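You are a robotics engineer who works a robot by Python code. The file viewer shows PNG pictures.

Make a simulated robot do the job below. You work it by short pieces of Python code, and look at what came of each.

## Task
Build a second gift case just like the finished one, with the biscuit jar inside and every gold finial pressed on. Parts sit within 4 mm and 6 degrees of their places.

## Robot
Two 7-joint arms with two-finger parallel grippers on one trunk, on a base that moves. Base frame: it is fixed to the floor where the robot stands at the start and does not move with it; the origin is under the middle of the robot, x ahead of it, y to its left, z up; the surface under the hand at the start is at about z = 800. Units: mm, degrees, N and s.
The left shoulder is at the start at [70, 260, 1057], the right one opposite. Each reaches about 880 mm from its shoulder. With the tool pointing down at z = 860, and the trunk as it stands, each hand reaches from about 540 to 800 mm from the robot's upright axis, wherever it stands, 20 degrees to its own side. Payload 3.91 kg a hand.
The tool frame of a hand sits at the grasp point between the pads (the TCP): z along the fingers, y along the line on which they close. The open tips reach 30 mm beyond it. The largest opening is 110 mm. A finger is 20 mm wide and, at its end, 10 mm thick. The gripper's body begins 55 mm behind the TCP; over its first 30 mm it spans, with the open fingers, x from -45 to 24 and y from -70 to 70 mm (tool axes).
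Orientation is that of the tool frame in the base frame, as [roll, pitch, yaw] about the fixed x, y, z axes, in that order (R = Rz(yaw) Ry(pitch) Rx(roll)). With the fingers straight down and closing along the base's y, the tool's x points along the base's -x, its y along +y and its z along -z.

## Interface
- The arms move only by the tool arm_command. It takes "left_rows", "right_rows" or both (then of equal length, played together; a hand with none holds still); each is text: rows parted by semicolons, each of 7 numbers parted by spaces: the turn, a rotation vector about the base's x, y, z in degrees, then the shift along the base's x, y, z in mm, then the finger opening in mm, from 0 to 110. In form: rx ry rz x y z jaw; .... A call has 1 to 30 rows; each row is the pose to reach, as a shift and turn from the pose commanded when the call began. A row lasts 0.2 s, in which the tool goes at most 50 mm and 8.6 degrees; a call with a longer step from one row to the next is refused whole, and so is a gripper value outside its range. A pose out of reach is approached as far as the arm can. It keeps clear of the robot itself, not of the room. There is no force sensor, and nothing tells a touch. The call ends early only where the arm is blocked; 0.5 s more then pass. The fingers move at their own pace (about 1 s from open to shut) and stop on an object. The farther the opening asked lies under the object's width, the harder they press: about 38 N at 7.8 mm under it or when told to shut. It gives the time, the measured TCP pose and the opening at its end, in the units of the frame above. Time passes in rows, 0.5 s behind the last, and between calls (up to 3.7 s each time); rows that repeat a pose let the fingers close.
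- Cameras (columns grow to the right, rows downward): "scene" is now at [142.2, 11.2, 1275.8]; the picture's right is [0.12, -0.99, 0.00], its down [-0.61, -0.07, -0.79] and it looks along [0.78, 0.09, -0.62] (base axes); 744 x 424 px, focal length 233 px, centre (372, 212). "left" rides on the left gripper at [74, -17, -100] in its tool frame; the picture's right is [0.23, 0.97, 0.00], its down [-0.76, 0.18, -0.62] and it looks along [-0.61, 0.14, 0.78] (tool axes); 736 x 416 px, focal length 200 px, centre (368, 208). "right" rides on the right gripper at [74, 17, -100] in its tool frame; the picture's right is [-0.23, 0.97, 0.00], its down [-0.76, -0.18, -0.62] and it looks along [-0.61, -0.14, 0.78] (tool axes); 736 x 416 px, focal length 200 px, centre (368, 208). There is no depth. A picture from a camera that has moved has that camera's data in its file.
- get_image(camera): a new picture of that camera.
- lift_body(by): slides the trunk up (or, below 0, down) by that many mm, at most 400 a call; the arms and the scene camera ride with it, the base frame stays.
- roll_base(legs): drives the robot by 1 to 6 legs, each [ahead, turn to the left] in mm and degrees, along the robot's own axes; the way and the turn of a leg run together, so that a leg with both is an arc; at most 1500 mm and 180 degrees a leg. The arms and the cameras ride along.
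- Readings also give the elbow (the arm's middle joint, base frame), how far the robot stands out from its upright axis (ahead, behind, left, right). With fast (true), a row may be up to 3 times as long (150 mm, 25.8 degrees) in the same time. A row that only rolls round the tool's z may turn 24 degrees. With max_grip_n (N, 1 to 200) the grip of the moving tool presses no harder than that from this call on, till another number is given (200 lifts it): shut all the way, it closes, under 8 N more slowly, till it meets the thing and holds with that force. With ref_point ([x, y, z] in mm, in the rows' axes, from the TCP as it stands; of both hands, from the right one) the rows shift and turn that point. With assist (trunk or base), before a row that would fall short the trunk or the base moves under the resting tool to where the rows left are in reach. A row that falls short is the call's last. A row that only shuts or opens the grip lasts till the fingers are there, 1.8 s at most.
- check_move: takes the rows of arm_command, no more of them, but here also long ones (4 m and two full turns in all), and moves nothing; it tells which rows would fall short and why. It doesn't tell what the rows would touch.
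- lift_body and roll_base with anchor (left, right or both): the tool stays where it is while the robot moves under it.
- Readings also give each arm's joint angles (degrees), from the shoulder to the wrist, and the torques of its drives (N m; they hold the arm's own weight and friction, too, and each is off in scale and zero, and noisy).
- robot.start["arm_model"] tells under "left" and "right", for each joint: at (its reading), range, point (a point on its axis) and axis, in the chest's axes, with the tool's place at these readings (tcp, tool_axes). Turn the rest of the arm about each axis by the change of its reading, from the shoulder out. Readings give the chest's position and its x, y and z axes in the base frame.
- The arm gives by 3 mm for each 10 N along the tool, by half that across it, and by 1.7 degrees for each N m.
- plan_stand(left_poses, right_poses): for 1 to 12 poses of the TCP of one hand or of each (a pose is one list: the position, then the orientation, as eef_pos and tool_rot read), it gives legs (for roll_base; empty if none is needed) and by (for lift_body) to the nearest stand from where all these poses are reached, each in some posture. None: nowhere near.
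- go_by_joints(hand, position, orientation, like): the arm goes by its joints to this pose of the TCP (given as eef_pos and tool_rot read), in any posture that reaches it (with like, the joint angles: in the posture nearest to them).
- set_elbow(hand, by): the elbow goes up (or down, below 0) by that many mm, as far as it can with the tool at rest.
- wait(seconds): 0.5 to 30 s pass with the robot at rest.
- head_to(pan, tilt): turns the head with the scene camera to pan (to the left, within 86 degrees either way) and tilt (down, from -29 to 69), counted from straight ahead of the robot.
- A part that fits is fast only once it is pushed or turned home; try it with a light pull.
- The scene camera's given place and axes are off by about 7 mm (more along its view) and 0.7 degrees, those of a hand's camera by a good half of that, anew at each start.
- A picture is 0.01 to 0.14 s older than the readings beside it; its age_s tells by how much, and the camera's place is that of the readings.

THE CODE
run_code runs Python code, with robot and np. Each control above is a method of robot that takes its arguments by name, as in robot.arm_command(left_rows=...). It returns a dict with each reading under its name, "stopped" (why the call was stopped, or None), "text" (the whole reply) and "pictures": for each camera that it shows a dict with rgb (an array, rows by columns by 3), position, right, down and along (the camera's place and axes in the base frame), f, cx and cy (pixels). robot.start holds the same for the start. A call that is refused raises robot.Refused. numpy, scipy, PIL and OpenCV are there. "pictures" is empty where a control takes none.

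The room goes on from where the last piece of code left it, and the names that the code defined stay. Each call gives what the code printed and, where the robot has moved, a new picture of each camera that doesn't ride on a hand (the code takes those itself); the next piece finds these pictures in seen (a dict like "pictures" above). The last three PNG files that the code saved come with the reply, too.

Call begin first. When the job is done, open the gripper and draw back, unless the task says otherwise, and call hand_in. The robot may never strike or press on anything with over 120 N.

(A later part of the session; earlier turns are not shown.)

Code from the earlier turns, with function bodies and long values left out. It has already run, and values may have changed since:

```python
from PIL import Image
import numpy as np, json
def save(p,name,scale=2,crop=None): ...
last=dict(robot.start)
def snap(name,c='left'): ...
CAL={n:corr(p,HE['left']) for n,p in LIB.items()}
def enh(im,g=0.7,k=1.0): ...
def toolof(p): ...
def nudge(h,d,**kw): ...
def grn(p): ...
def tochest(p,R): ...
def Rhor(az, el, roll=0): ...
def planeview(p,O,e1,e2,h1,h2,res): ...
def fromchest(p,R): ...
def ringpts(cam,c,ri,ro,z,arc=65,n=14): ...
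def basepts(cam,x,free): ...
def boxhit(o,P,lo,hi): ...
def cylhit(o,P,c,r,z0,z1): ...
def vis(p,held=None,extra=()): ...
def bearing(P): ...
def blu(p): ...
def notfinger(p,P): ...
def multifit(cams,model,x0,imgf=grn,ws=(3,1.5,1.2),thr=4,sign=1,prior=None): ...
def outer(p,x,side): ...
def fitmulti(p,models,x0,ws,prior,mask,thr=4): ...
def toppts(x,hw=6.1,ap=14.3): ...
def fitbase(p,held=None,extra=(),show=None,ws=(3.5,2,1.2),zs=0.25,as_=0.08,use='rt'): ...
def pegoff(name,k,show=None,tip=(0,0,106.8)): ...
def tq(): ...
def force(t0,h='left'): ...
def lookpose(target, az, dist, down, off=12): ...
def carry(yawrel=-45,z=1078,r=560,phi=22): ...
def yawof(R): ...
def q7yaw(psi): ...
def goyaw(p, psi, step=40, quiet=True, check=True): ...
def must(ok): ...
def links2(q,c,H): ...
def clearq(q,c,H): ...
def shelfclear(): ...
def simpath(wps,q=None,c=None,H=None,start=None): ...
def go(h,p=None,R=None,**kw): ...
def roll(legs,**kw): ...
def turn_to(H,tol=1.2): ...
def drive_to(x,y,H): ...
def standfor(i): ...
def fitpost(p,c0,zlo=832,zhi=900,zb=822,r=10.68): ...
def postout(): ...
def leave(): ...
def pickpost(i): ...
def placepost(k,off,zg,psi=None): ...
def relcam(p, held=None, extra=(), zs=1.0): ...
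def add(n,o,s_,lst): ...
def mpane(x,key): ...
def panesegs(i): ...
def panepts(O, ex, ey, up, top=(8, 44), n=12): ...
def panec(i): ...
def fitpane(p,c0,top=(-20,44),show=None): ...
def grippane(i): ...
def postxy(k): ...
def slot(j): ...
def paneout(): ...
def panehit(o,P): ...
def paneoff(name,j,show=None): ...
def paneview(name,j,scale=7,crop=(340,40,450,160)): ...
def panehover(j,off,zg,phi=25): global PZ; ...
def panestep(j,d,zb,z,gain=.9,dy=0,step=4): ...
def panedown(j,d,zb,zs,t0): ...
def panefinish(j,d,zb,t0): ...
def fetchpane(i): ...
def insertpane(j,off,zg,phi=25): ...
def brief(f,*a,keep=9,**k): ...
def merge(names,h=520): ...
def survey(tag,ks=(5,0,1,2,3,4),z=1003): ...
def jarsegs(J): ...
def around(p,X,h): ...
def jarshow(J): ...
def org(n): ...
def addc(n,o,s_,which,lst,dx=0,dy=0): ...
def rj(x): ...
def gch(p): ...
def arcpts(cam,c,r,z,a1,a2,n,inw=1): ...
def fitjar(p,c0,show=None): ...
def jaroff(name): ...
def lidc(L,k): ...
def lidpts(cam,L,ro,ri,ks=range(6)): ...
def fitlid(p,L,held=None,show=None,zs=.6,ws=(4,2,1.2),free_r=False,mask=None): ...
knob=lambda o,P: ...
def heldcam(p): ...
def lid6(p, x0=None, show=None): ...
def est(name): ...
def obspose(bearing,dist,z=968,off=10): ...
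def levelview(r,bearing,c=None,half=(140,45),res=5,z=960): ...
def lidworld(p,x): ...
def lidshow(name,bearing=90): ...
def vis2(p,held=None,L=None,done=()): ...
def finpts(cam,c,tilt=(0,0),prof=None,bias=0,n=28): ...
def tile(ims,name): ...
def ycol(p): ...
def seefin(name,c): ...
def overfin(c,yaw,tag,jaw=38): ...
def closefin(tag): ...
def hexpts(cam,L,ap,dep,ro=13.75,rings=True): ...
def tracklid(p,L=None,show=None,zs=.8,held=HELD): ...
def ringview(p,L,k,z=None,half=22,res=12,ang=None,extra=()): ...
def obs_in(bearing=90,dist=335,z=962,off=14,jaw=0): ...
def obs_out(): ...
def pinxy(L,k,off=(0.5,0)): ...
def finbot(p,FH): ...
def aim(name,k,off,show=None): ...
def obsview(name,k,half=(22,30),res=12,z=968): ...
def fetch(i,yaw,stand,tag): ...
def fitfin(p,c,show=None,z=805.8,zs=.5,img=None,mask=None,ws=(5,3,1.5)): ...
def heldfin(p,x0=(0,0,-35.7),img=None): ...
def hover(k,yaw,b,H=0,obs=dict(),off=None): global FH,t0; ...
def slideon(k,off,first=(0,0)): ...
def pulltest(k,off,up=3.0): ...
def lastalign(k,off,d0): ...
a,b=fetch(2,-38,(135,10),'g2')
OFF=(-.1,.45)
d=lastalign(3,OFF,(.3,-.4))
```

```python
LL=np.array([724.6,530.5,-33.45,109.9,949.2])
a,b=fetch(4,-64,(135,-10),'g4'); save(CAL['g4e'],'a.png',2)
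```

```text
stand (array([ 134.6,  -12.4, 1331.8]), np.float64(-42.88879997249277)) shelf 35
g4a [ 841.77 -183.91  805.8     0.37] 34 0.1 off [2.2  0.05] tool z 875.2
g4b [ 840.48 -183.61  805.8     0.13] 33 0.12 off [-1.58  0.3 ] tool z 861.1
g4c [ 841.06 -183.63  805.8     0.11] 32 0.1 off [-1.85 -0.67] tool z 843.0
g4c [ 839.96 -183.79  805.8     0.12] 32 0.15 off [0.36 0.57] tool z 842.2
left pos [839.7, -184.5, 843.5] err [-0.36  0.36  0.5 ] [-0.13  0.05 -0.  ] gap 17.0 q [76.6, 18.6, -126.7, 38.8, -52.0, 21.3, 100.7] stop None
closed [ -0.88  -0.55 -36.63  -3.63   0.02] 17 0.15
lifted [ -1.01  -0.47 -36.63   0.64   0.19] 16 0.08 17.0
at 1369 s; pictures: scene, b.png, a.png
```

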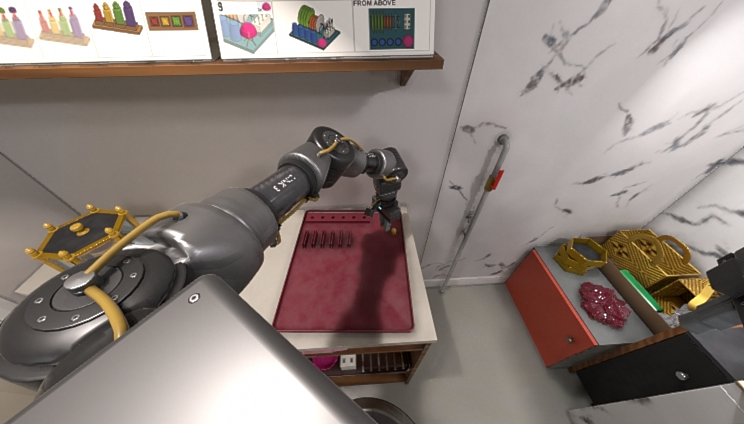

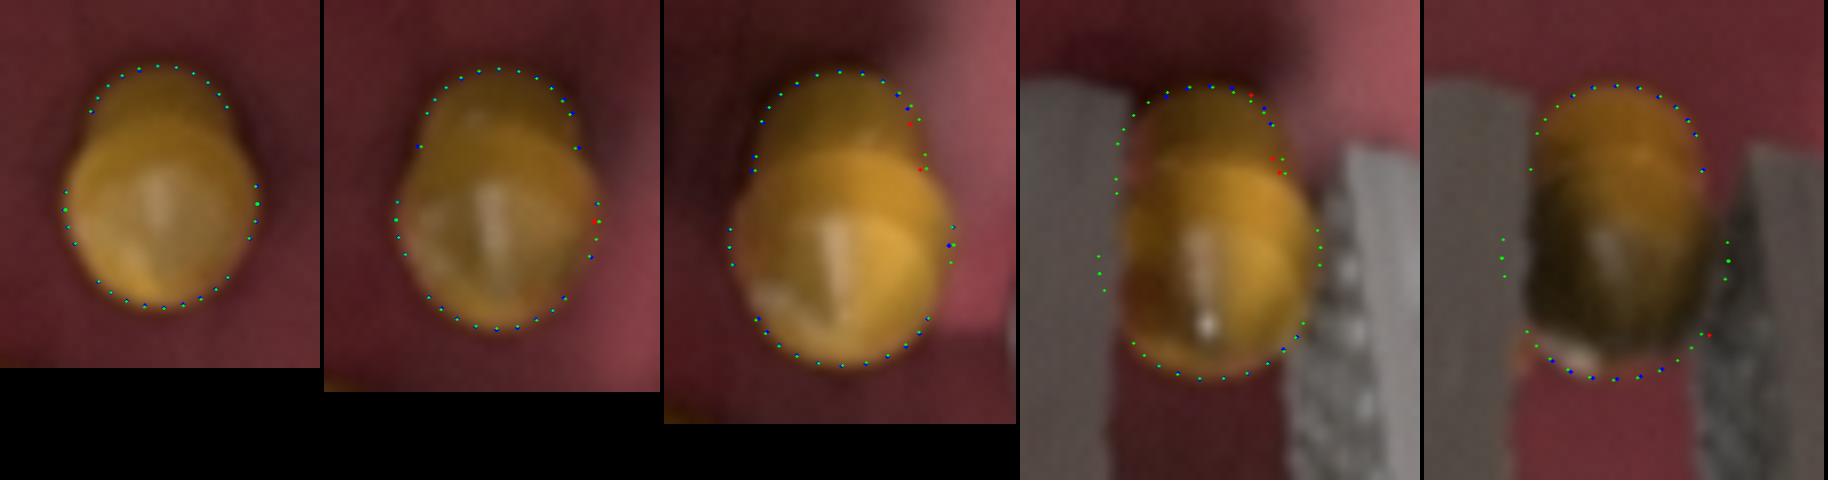

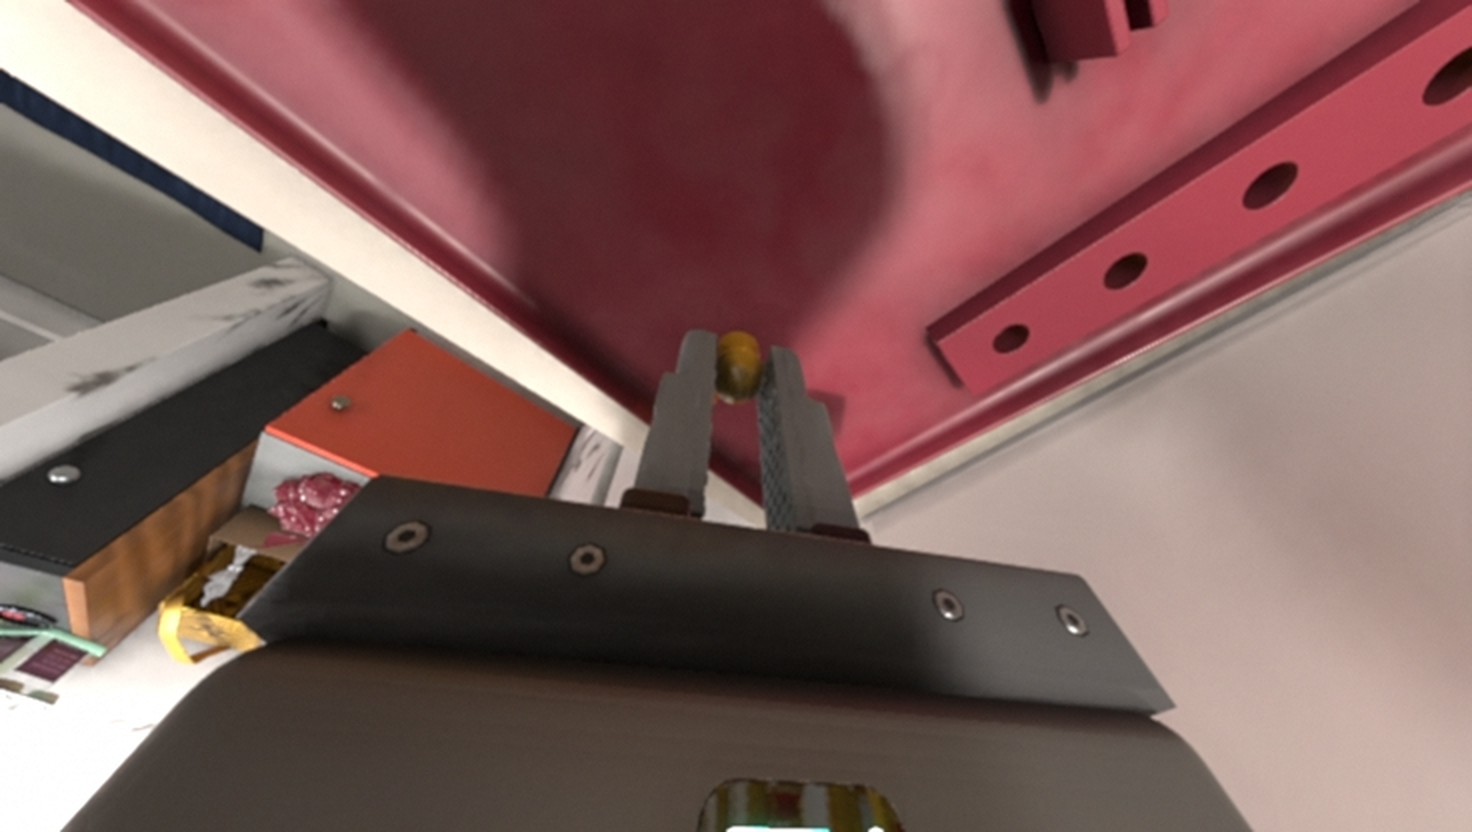

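```python
hover(0,-5,b,H=-4,obs=dict(bearing=92,off=26),off=(.5,0))
```

```text
FH [ -1.01  -0.38 -36.63]
stand (array([ 160.5,  229.2, 1328.8]), np.float64(-3.4169296557615967)) shelf 105
h0a [723.28 531.   -33.57 950.06] 42 0.12 need [1.43 1.3 ] bottom over ring 34.5 cmd z 1020.0 read z 1019.9
h0b [724.32 530.92 -33.33 949.25] 42 0.11 need [ 1.54 -0.76] bottom over ring 13.5 cmd z 1001.0 read z 999.1
h0b [724.61 531.25 -33.56 949.07] 41 0.16 need [0.11 0.64] bottom over ring 13.1 cmd z 1001.0 read z 999.7
shelf 73
at 1392 s; pictures: scene, a.png, b.png
```

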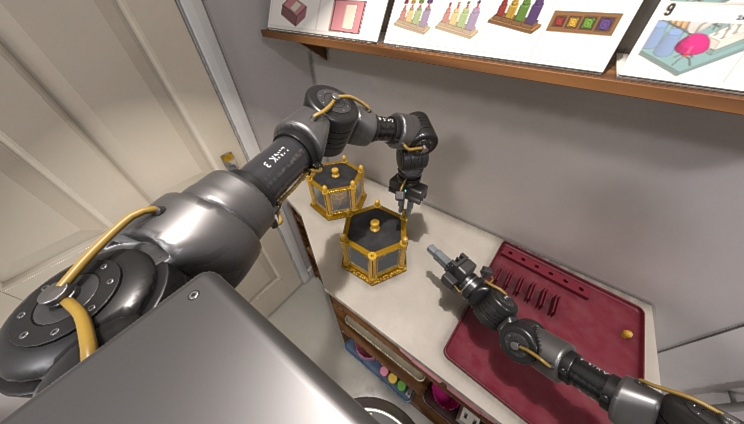

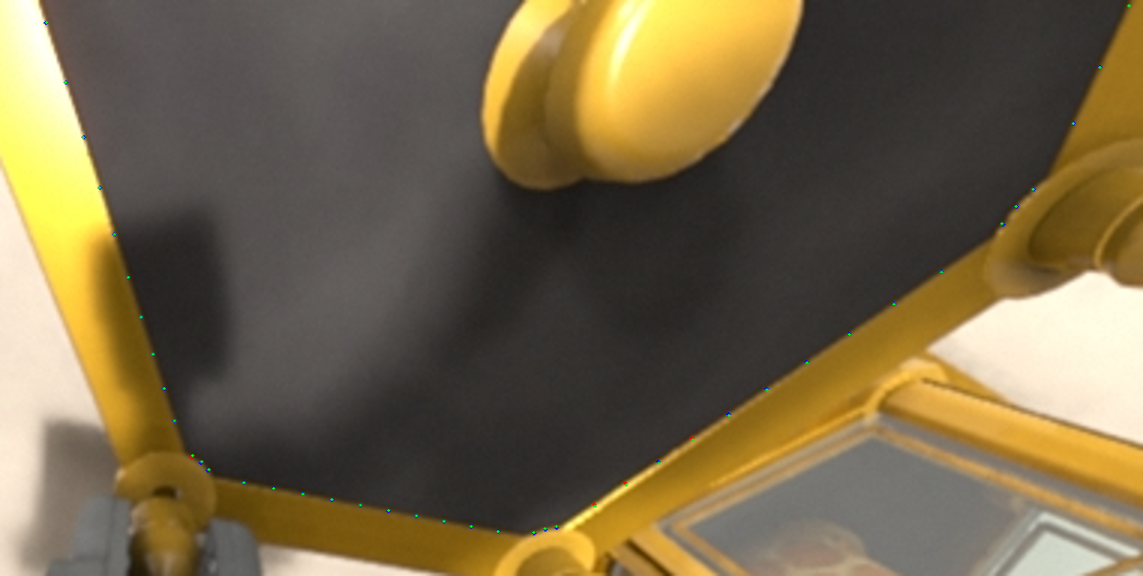

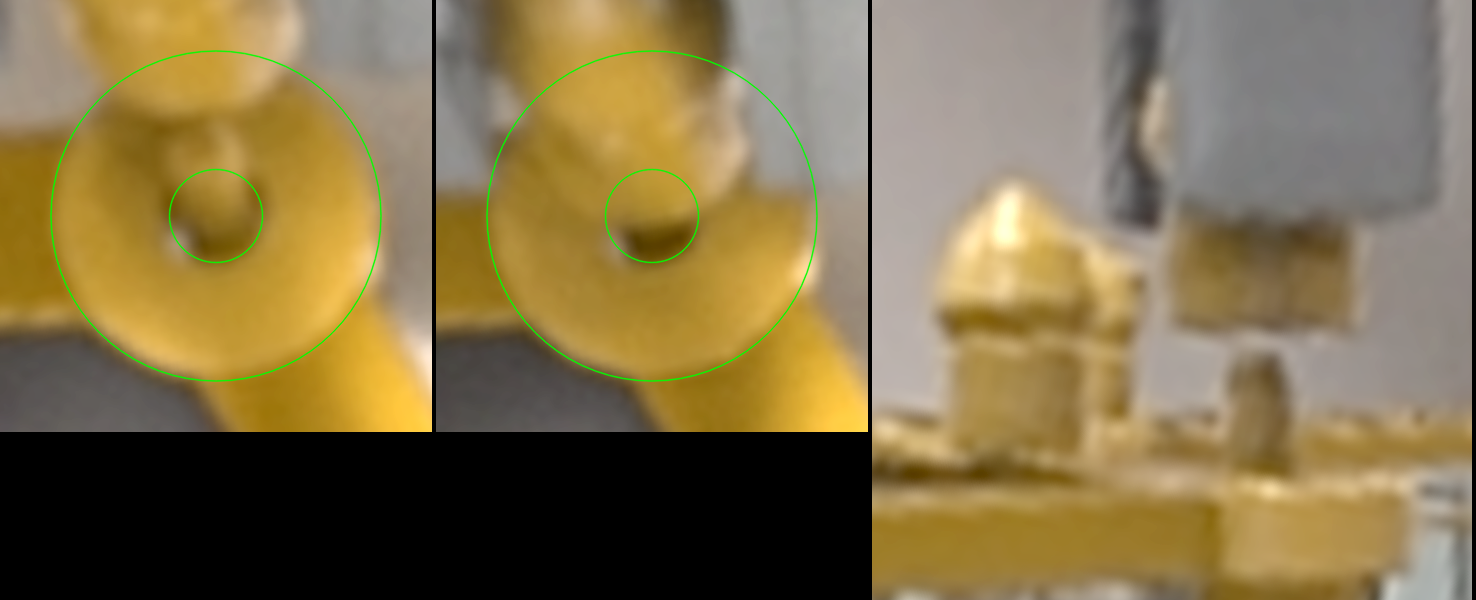

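```python
OFF=(.4,-.1); ok=slideon(0,OFF,(-.1,.4))
```

```text
h0d [724.47 529.54 -33.44 949.74] 41 0.18 need [0.96 0.18] bottom over ring 6.2 cmd z 992.6 read z 991.7
   F [-0.55 -0.44  0.23]
h0d [724.09 531.19 -33.4  949.01] 39 0.11 need [0.54 0.35] bottom over ring 1.4 cmd z 989.1 read z 987.3
   F [-0.46 -0.14  0.63]
h0d [724.64 531.52 -33.38 950.05] 39 0.18 need [0.48 0.04] bottom over ring 1.4 cmd z 986.1 read z 987.1
   F [-0.29 -0.34 -2.54]
h0e [724.32 530.48 -33.44 949.52] 39 0.18 need [0.62 0.15] bottom over ring 1.7 cmd z 981.1 read z 987.0
   F [  0.36  -1.25 -10.39]
h0e [724.91 529.68 -33.64 949.84] 38 0.17 need [-0.11  0.47] bottom over ring 1.0 cmd z 976.6 read z 987.5
   F [ -0.06  -1.55 -20.03]
h0f [724.35 530.06 -33.42 950.02] 39 0.15 need [0.39 0.39] bottom over ring 1.1 cmd z 985.6 read z 985.8
   F [-1.58 -0.04 -5.26]
at 1400 s; pictures: scene, b.png
```

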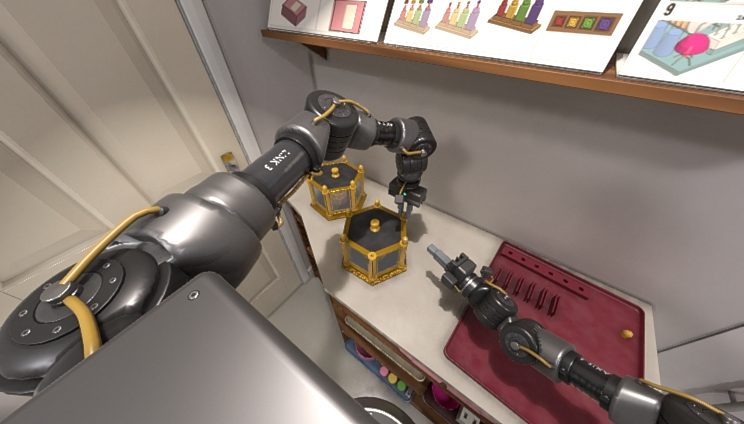

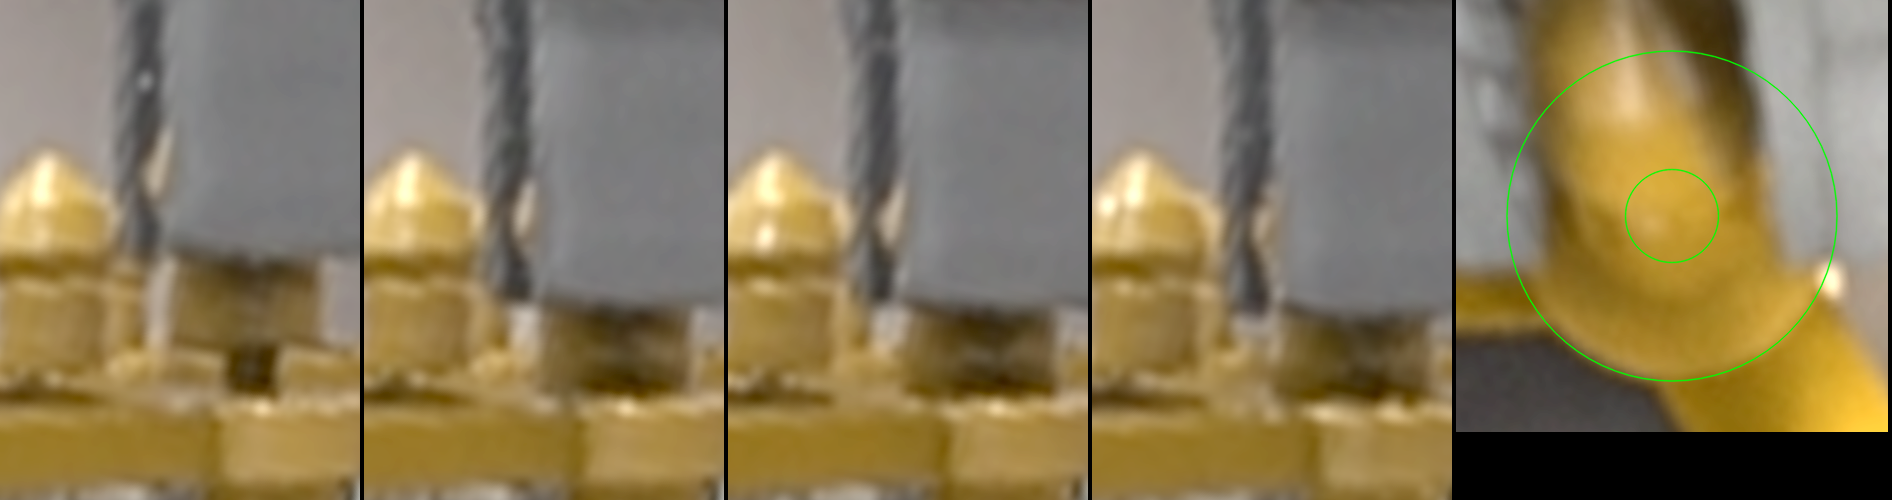

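```python
pulltest(0,OFF,up=4.0)
```

```text
pull [817.8, 471.0, 989.5] [-1.06 -0.23  1.88]
reseat [818.5, 469.4, 987.7] [  0.29  -1.23 -14.44]
[724.04 532.42 -33.57 109.9  949.51]
at 1406 s; pictures: scene, a.png, b.png, c.png
```

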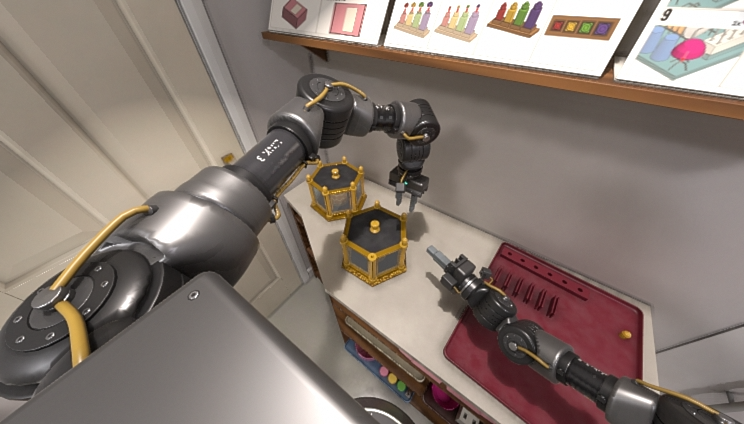

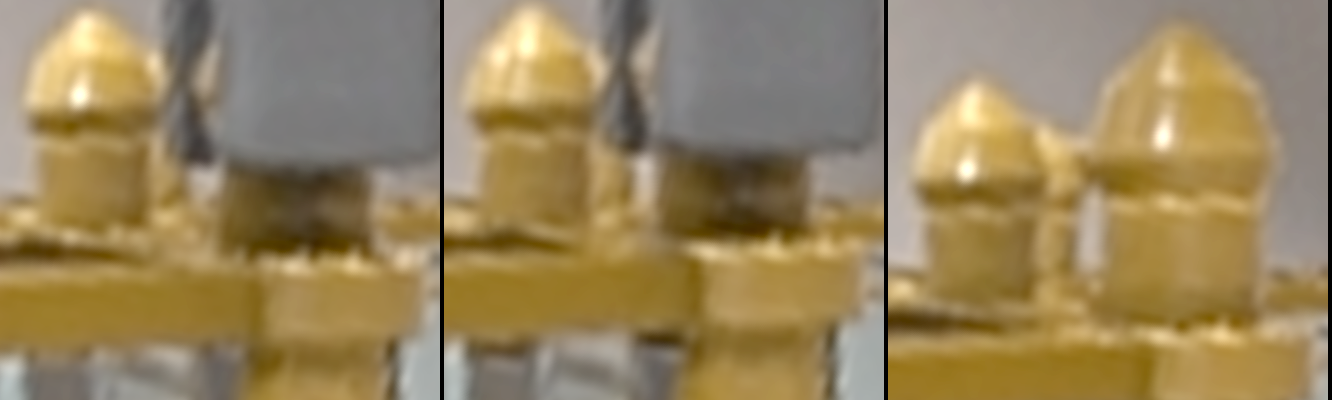

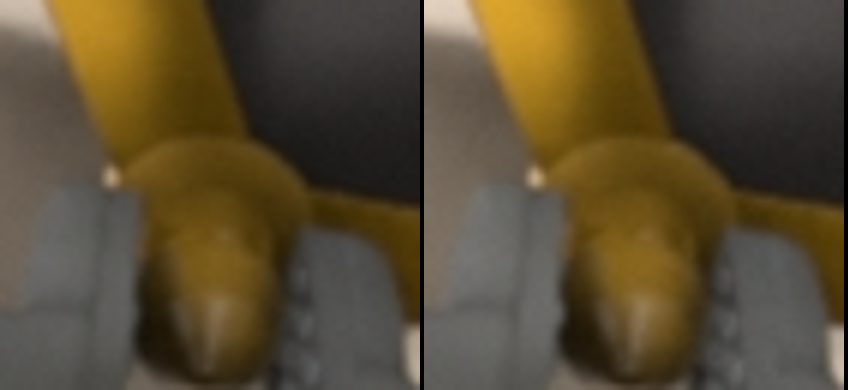

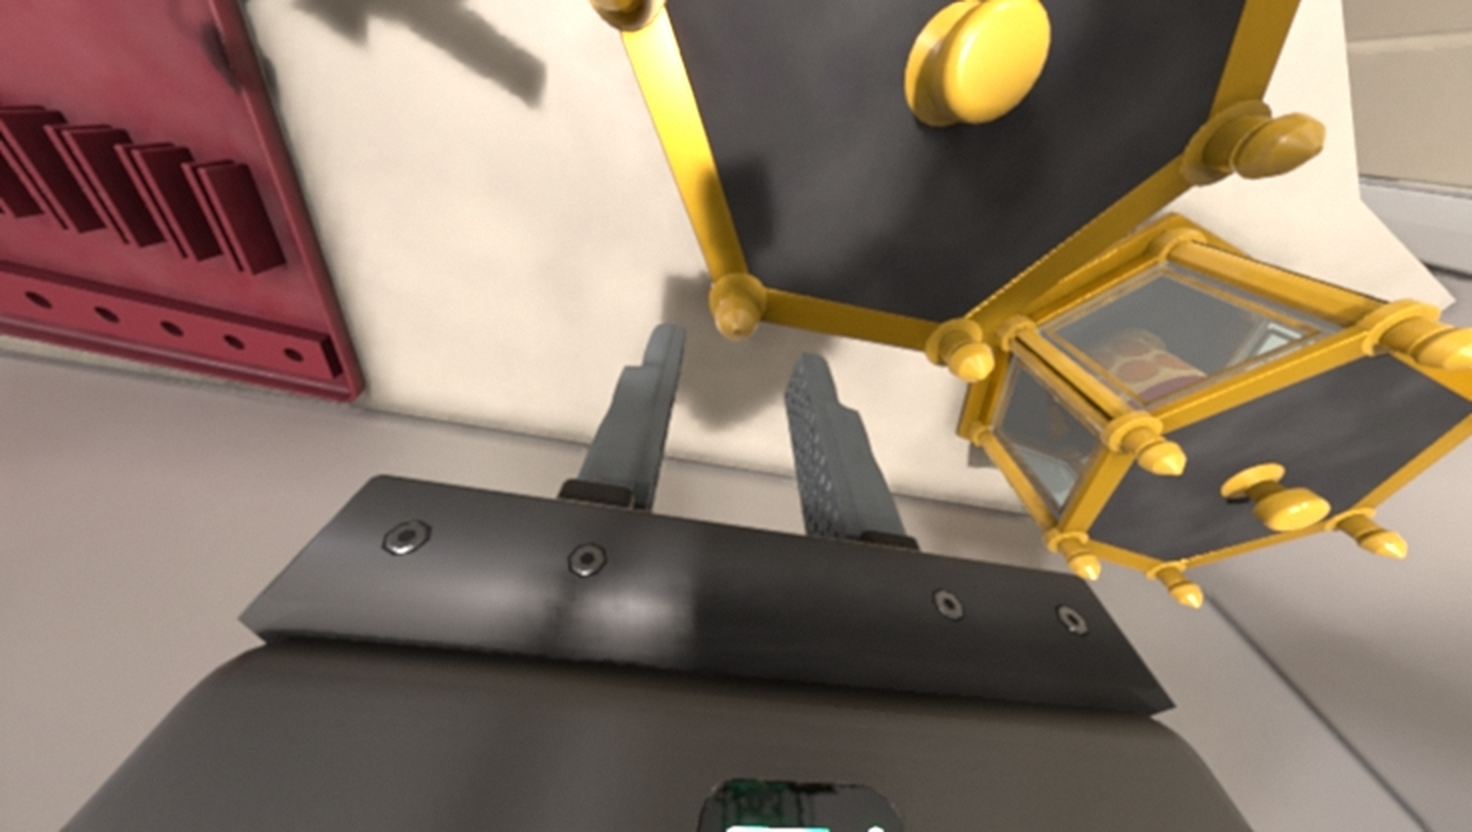

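```python
LL=np.array([724.4,530.8,-33.5,109.9,949.4])
a,b=fetch(5,-88,(135,-25),'g5'); save(CAL['g5e'],'a.png',2)
```

```text
stand (array([ 133.4,  -20.4, 1335.2]), np.float64(-42.62518771706423)) shelf 37
g5a [ 847.49 -226.18  805.8    -0.37] 30 0.15 off [-0.75 -0.55] tool z 873.4
g5b [ 849.27 -226.18  805.8    -0.21] 32 0.28 off [ 0.89 -0.21] tool z 860.9
g5c [ 848.36 -227.68  805.8     0.08] 29 0.2 off [ 1.08 -1.38] tool z 842.2
g5c [ 848.35 -225.57  805.8    -0.14] 29 0.24 off [-0.37  0.38] tool z 842.0
left pos [849.7, -227.9, 841.5] err [-0.03  0.22 -1.5 ] [-0.  0. -0.] gap 17.5 q [71.6, 6.3, -147.5, 16.5, -41.9, 44.0, 85.6] stop None
closed [ -0.92  -0.24 -35.58  -2.81  -0.26] 18 0.14
lifted [ -0.92   0.67 -35.58  -4.18   0.89] 10 0.09 17.5
at 1434 s; pictures: scene, b.png, a.png
```

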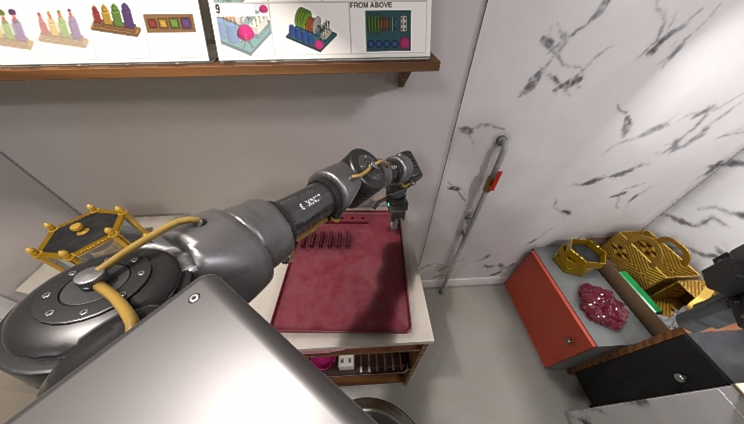

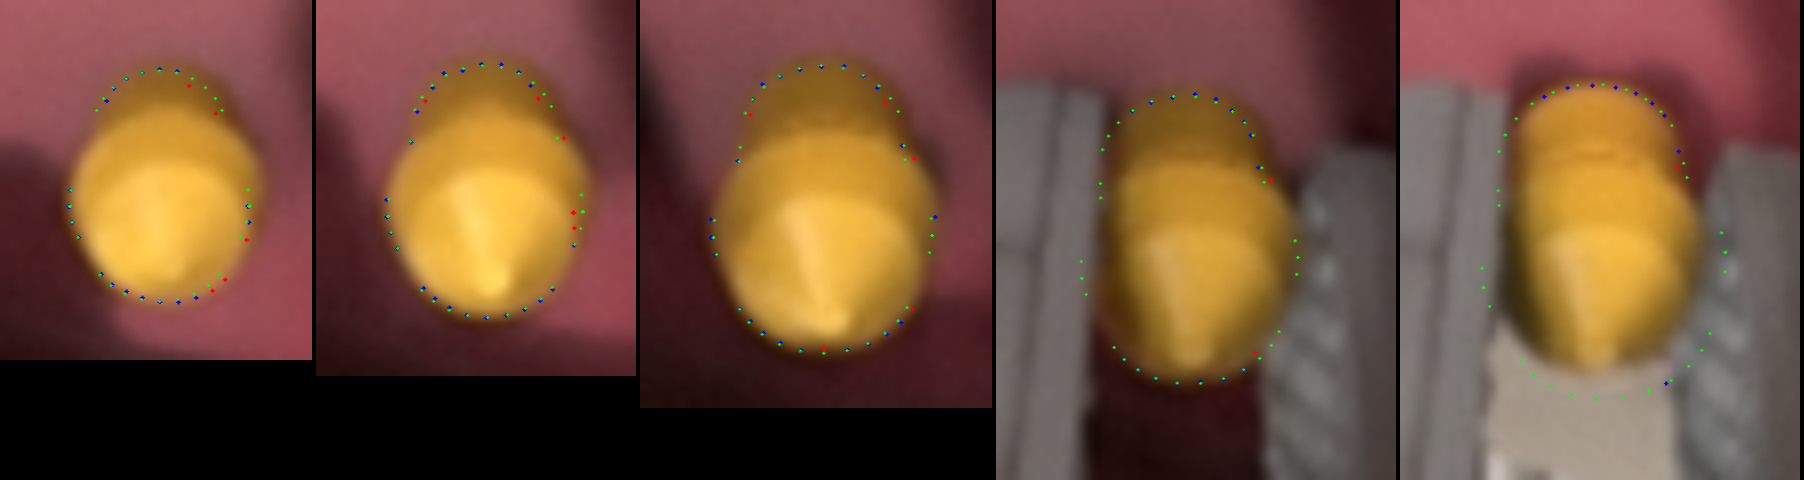

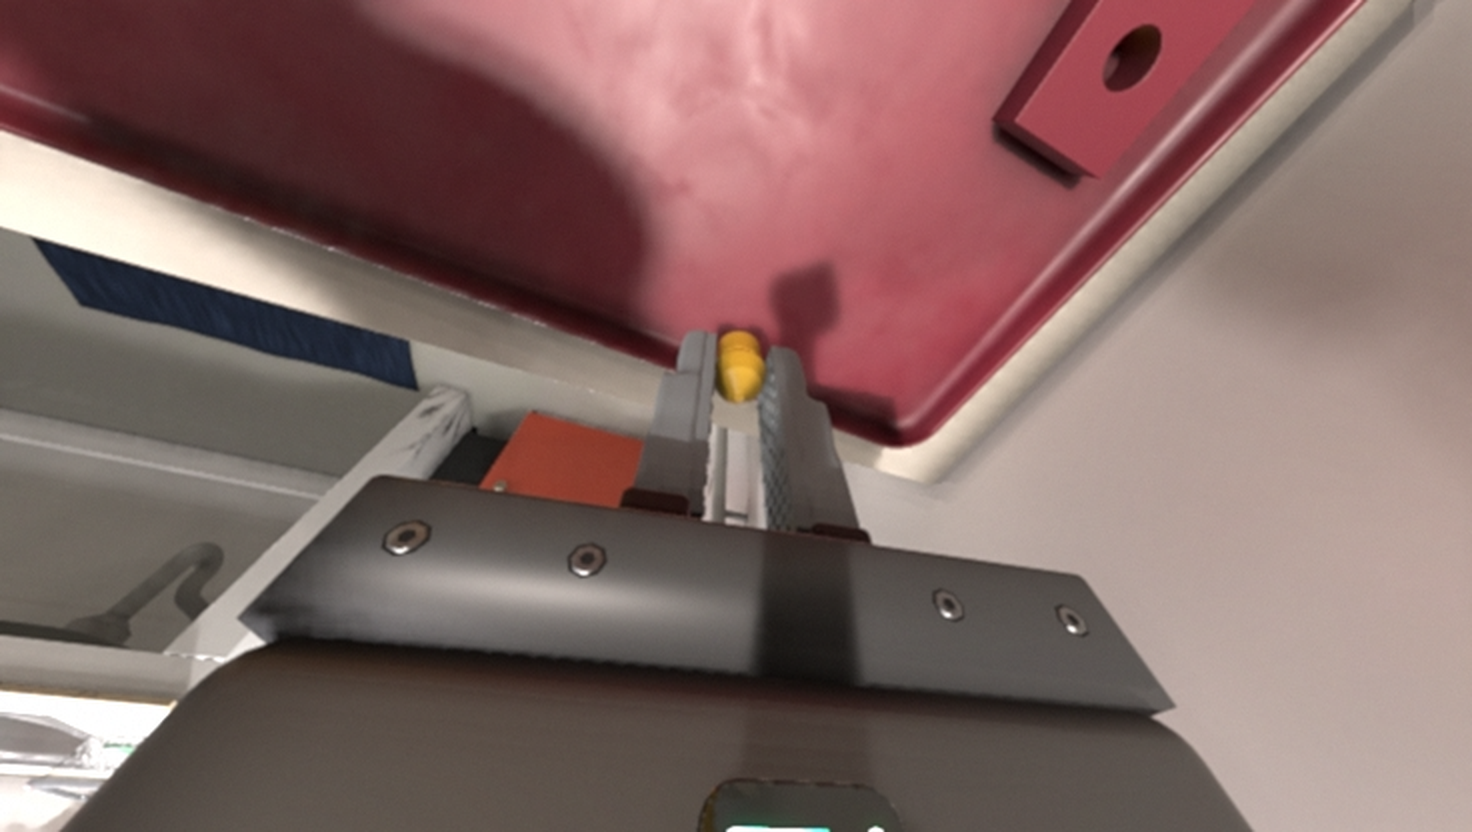

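```python
must(go('left',(760,-170,930),step=25)); print(shelfclear(),last['left_elbow'])
hover(4,-185,np.array([-1.2,-.1,-35.9,0]),H=0,obs=dict(bearing=90,off=0),off=(.4,0))
```

```text
left pos [758.2, -169.5, 928.6] err [-1.8  0.5 -1.4] [ 0.  -0.1 -0. ] gap 17.5 q [83.2, 34.9, -107.9, 81.1, -67.6, -2.3, 91.4] stop None
56 [729.3, 45.5, 1287.7]
FH [ -1.2  -0.1 -35.9]
stand (array([ 162.9,  231.4, 1335.2]), np.float64(0.5729386976834859)) shelf 117
h4a [725.4  530.14 -33.46 949.71] 36 0.09 need [-0.96 -0.17] bottom over ring 34.8 cmd z 1020.0 read z 1019.2
h4b [724.92 531.64 -33.4  949.89] 36 0.09 need [-0.36 -0.61] bottom over ring 14.9 cmd z 1001.0 read z 999.7
shelf 180
at 1461 s; pictures: scene, a.png, b.png
```

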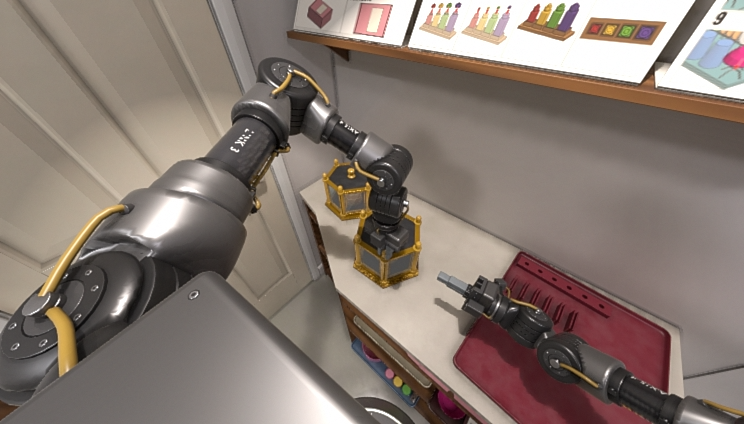

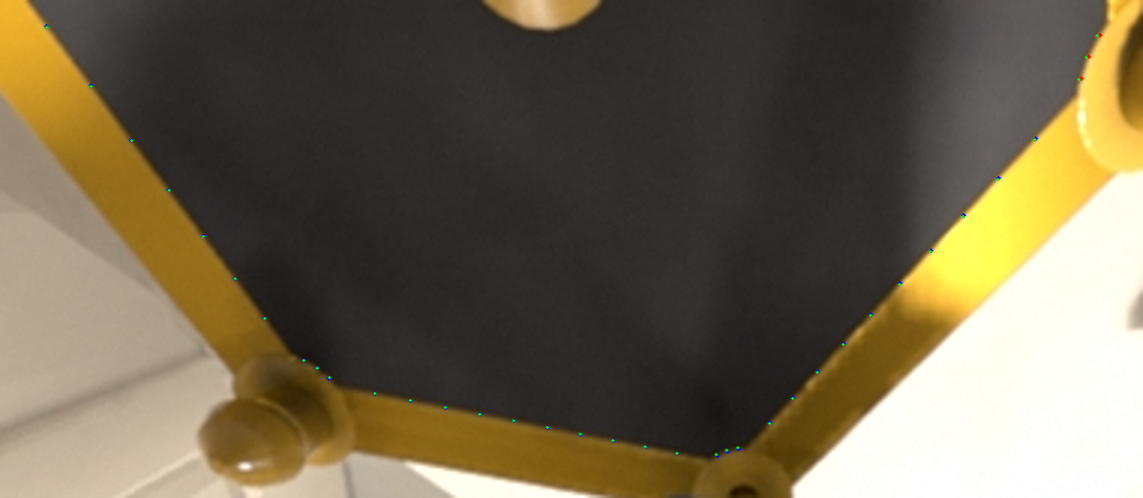

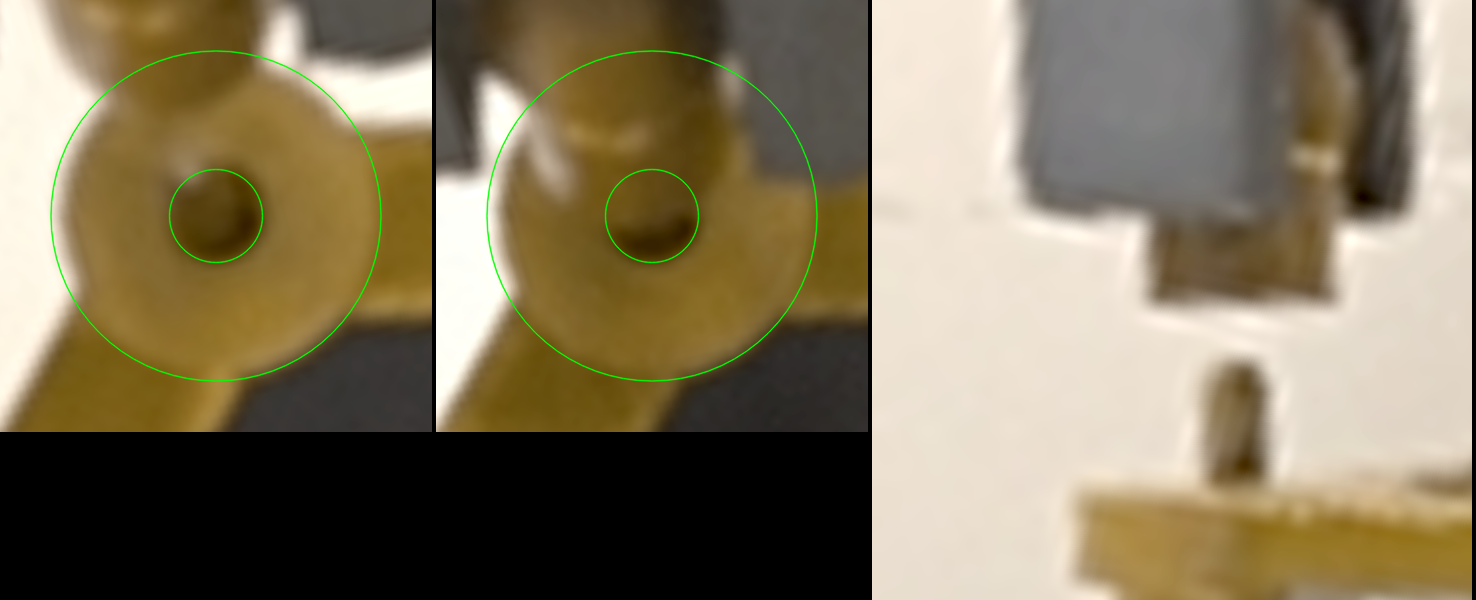

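```python
OFF=(.5,.25); d=lastalign(4,OFF,(-.3,-.6)); ok=slideon(4,OFF,d)
```

```text
h4c [725.43 531.53 -33.39 948.87] 36 0.1 need [0.19 0.61] bottom over ring 13.0 cmd z 999.0 read z 997.6
h4d [726.25 530.29 -33.41 948.41] 36 0.12 need [0.01 0.05] bottom over ring 6.2 cmd z 991.9 read z 991.8
   F [ 0.4  -0.13 -0.45]
h4d [724.92 530.41 -33.51 949.98] 33 0.1 need [0.45 0.02] bottom over ring 2.5 cmd z 988.4 read z 988.0
   F [-0.56  0.1  -0.2 ]
h4d [724.02 529.34 -33.52 950.26] 32 0.09 need [0.05 0.46] bottom over ring 0.4 cmd z 985.4 read z 985.0
   F [-1.01  1.08 -0.92]
h4e [724.1  529.39 -33.53 950.1 ] 33 0.1 need [0.01 0.79] bottom over ring 0.5 cmd z 980.4 read z 984.9
   F [ 0.1   0.37 -9.69]
h4e [724.48 530.03 -33.41 949.82] 34 0.07 need [-0.56  1.05] bottom over ring 0.6 cmd z 975.9 read z 985.3
   F [ -0.54  -0.7  -22.29]
h4f [723.56 530.26 -33.44 948.52] 33 0.09 need [0.32 0.54] bottom over ring 0.1 cmd z 984.9 read z 985.5
   F [-1.07  0.59 -1.24]
at 1469 s; pictures: scene, b.png
```

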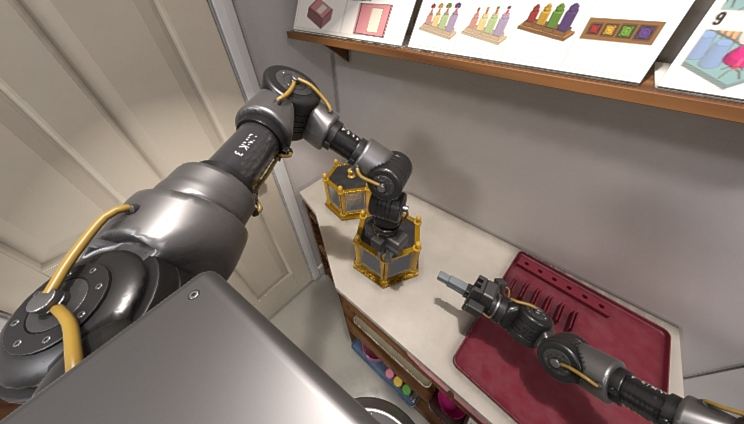

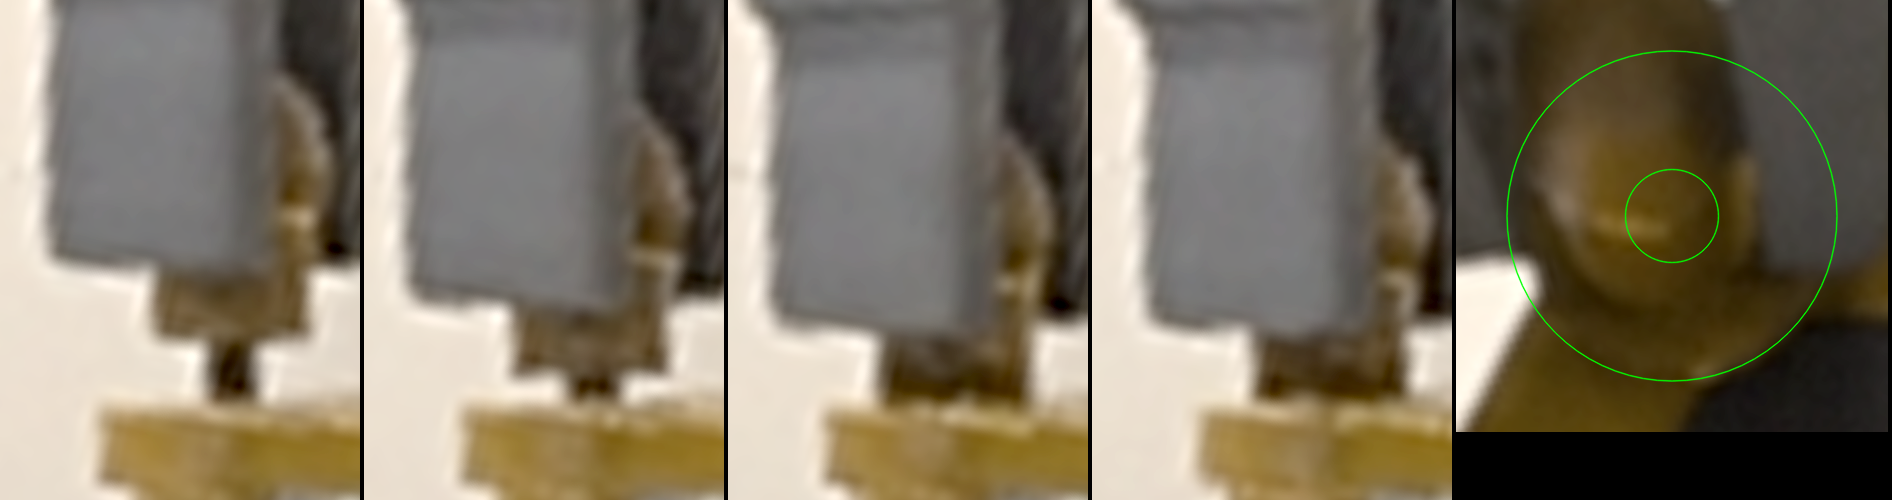

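```python
pulltest(4,OFF,up=3.0)
```

```text
pull [624.7, 481.1, 987.3] [-0.29  0.16  2.05]
reseat [625.3, 480.2, 986.5] [ -0.84  -0.77 -14.73]
[725.59 529.33 -33.39 109.9  948.65]
at 1475 s; pictures: scene, a.png, b.png, c.png
```

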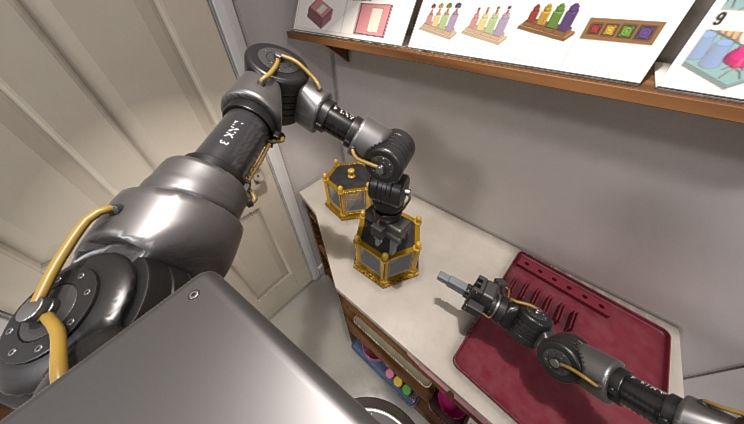

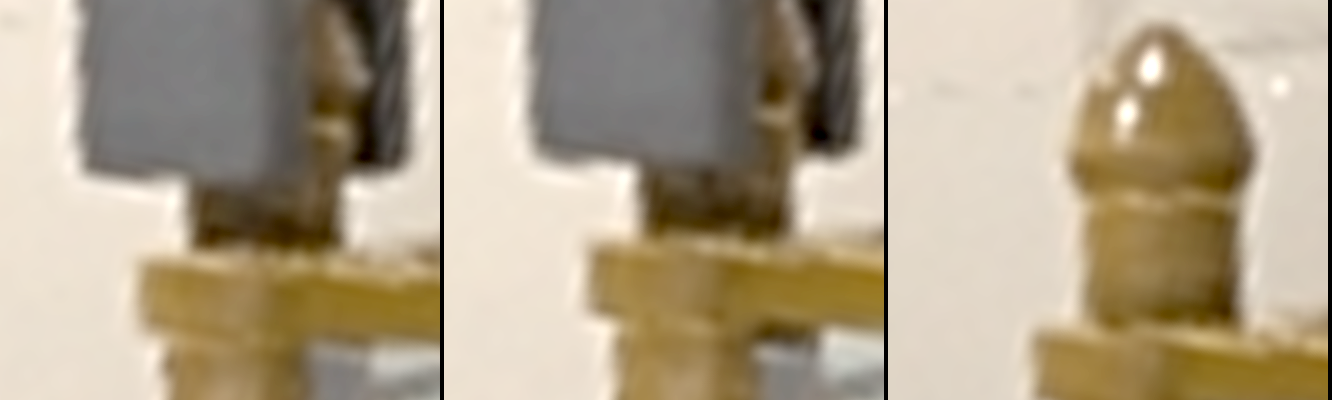

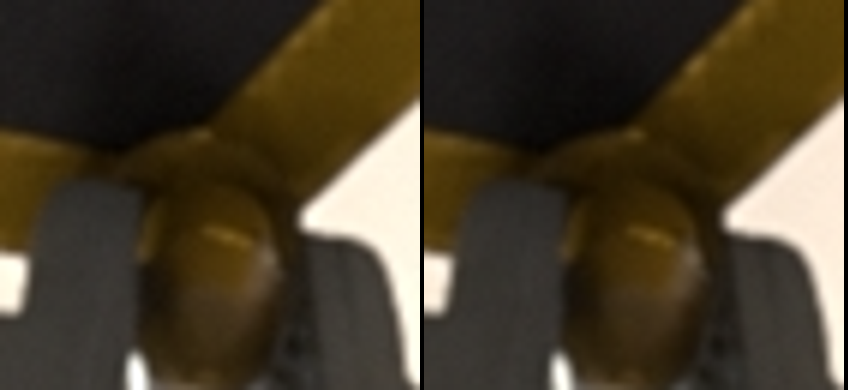

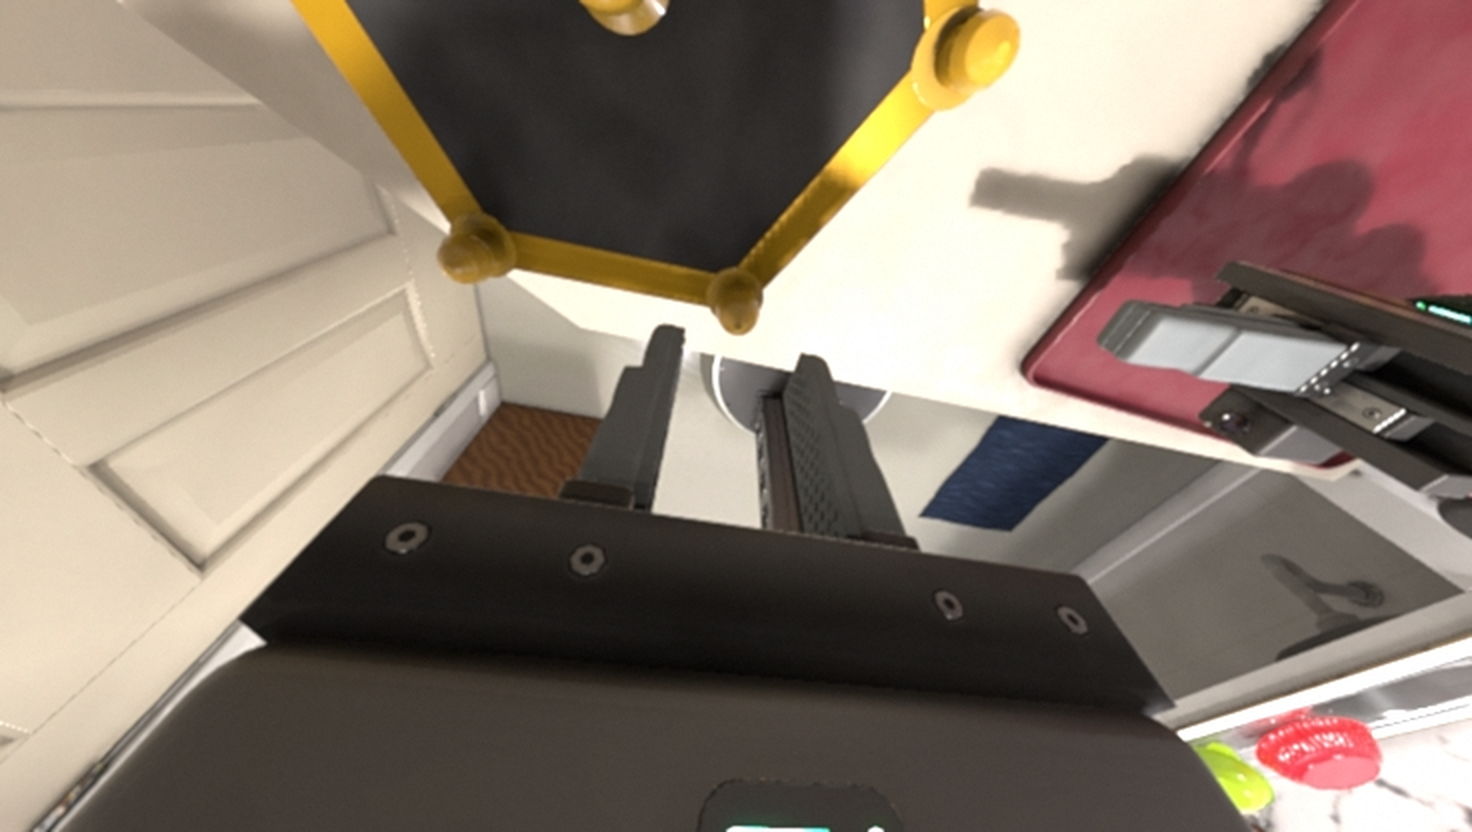

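```python
leave(); must(go('left',jaw=100,hold=1,quiet=True))
ims=[]
for bg in (100,60):
    P,R=obspose(bg,370,z=940,off=16); must(go('right',P-R[:,2]*10,R,jaw=110,step=25,quiet=True)); must(go('right',P,R,hold=2,quiet=True))
    r=snap('fin%d'%bg,'right'); im=enh(levelview(r,bg,half=(175,125),res=4,z=885)); Image.fromarray(im).save('r%d.png'%bg)
```

```text
at 1487 s; pictures: scene, r100.png, r60.png
```

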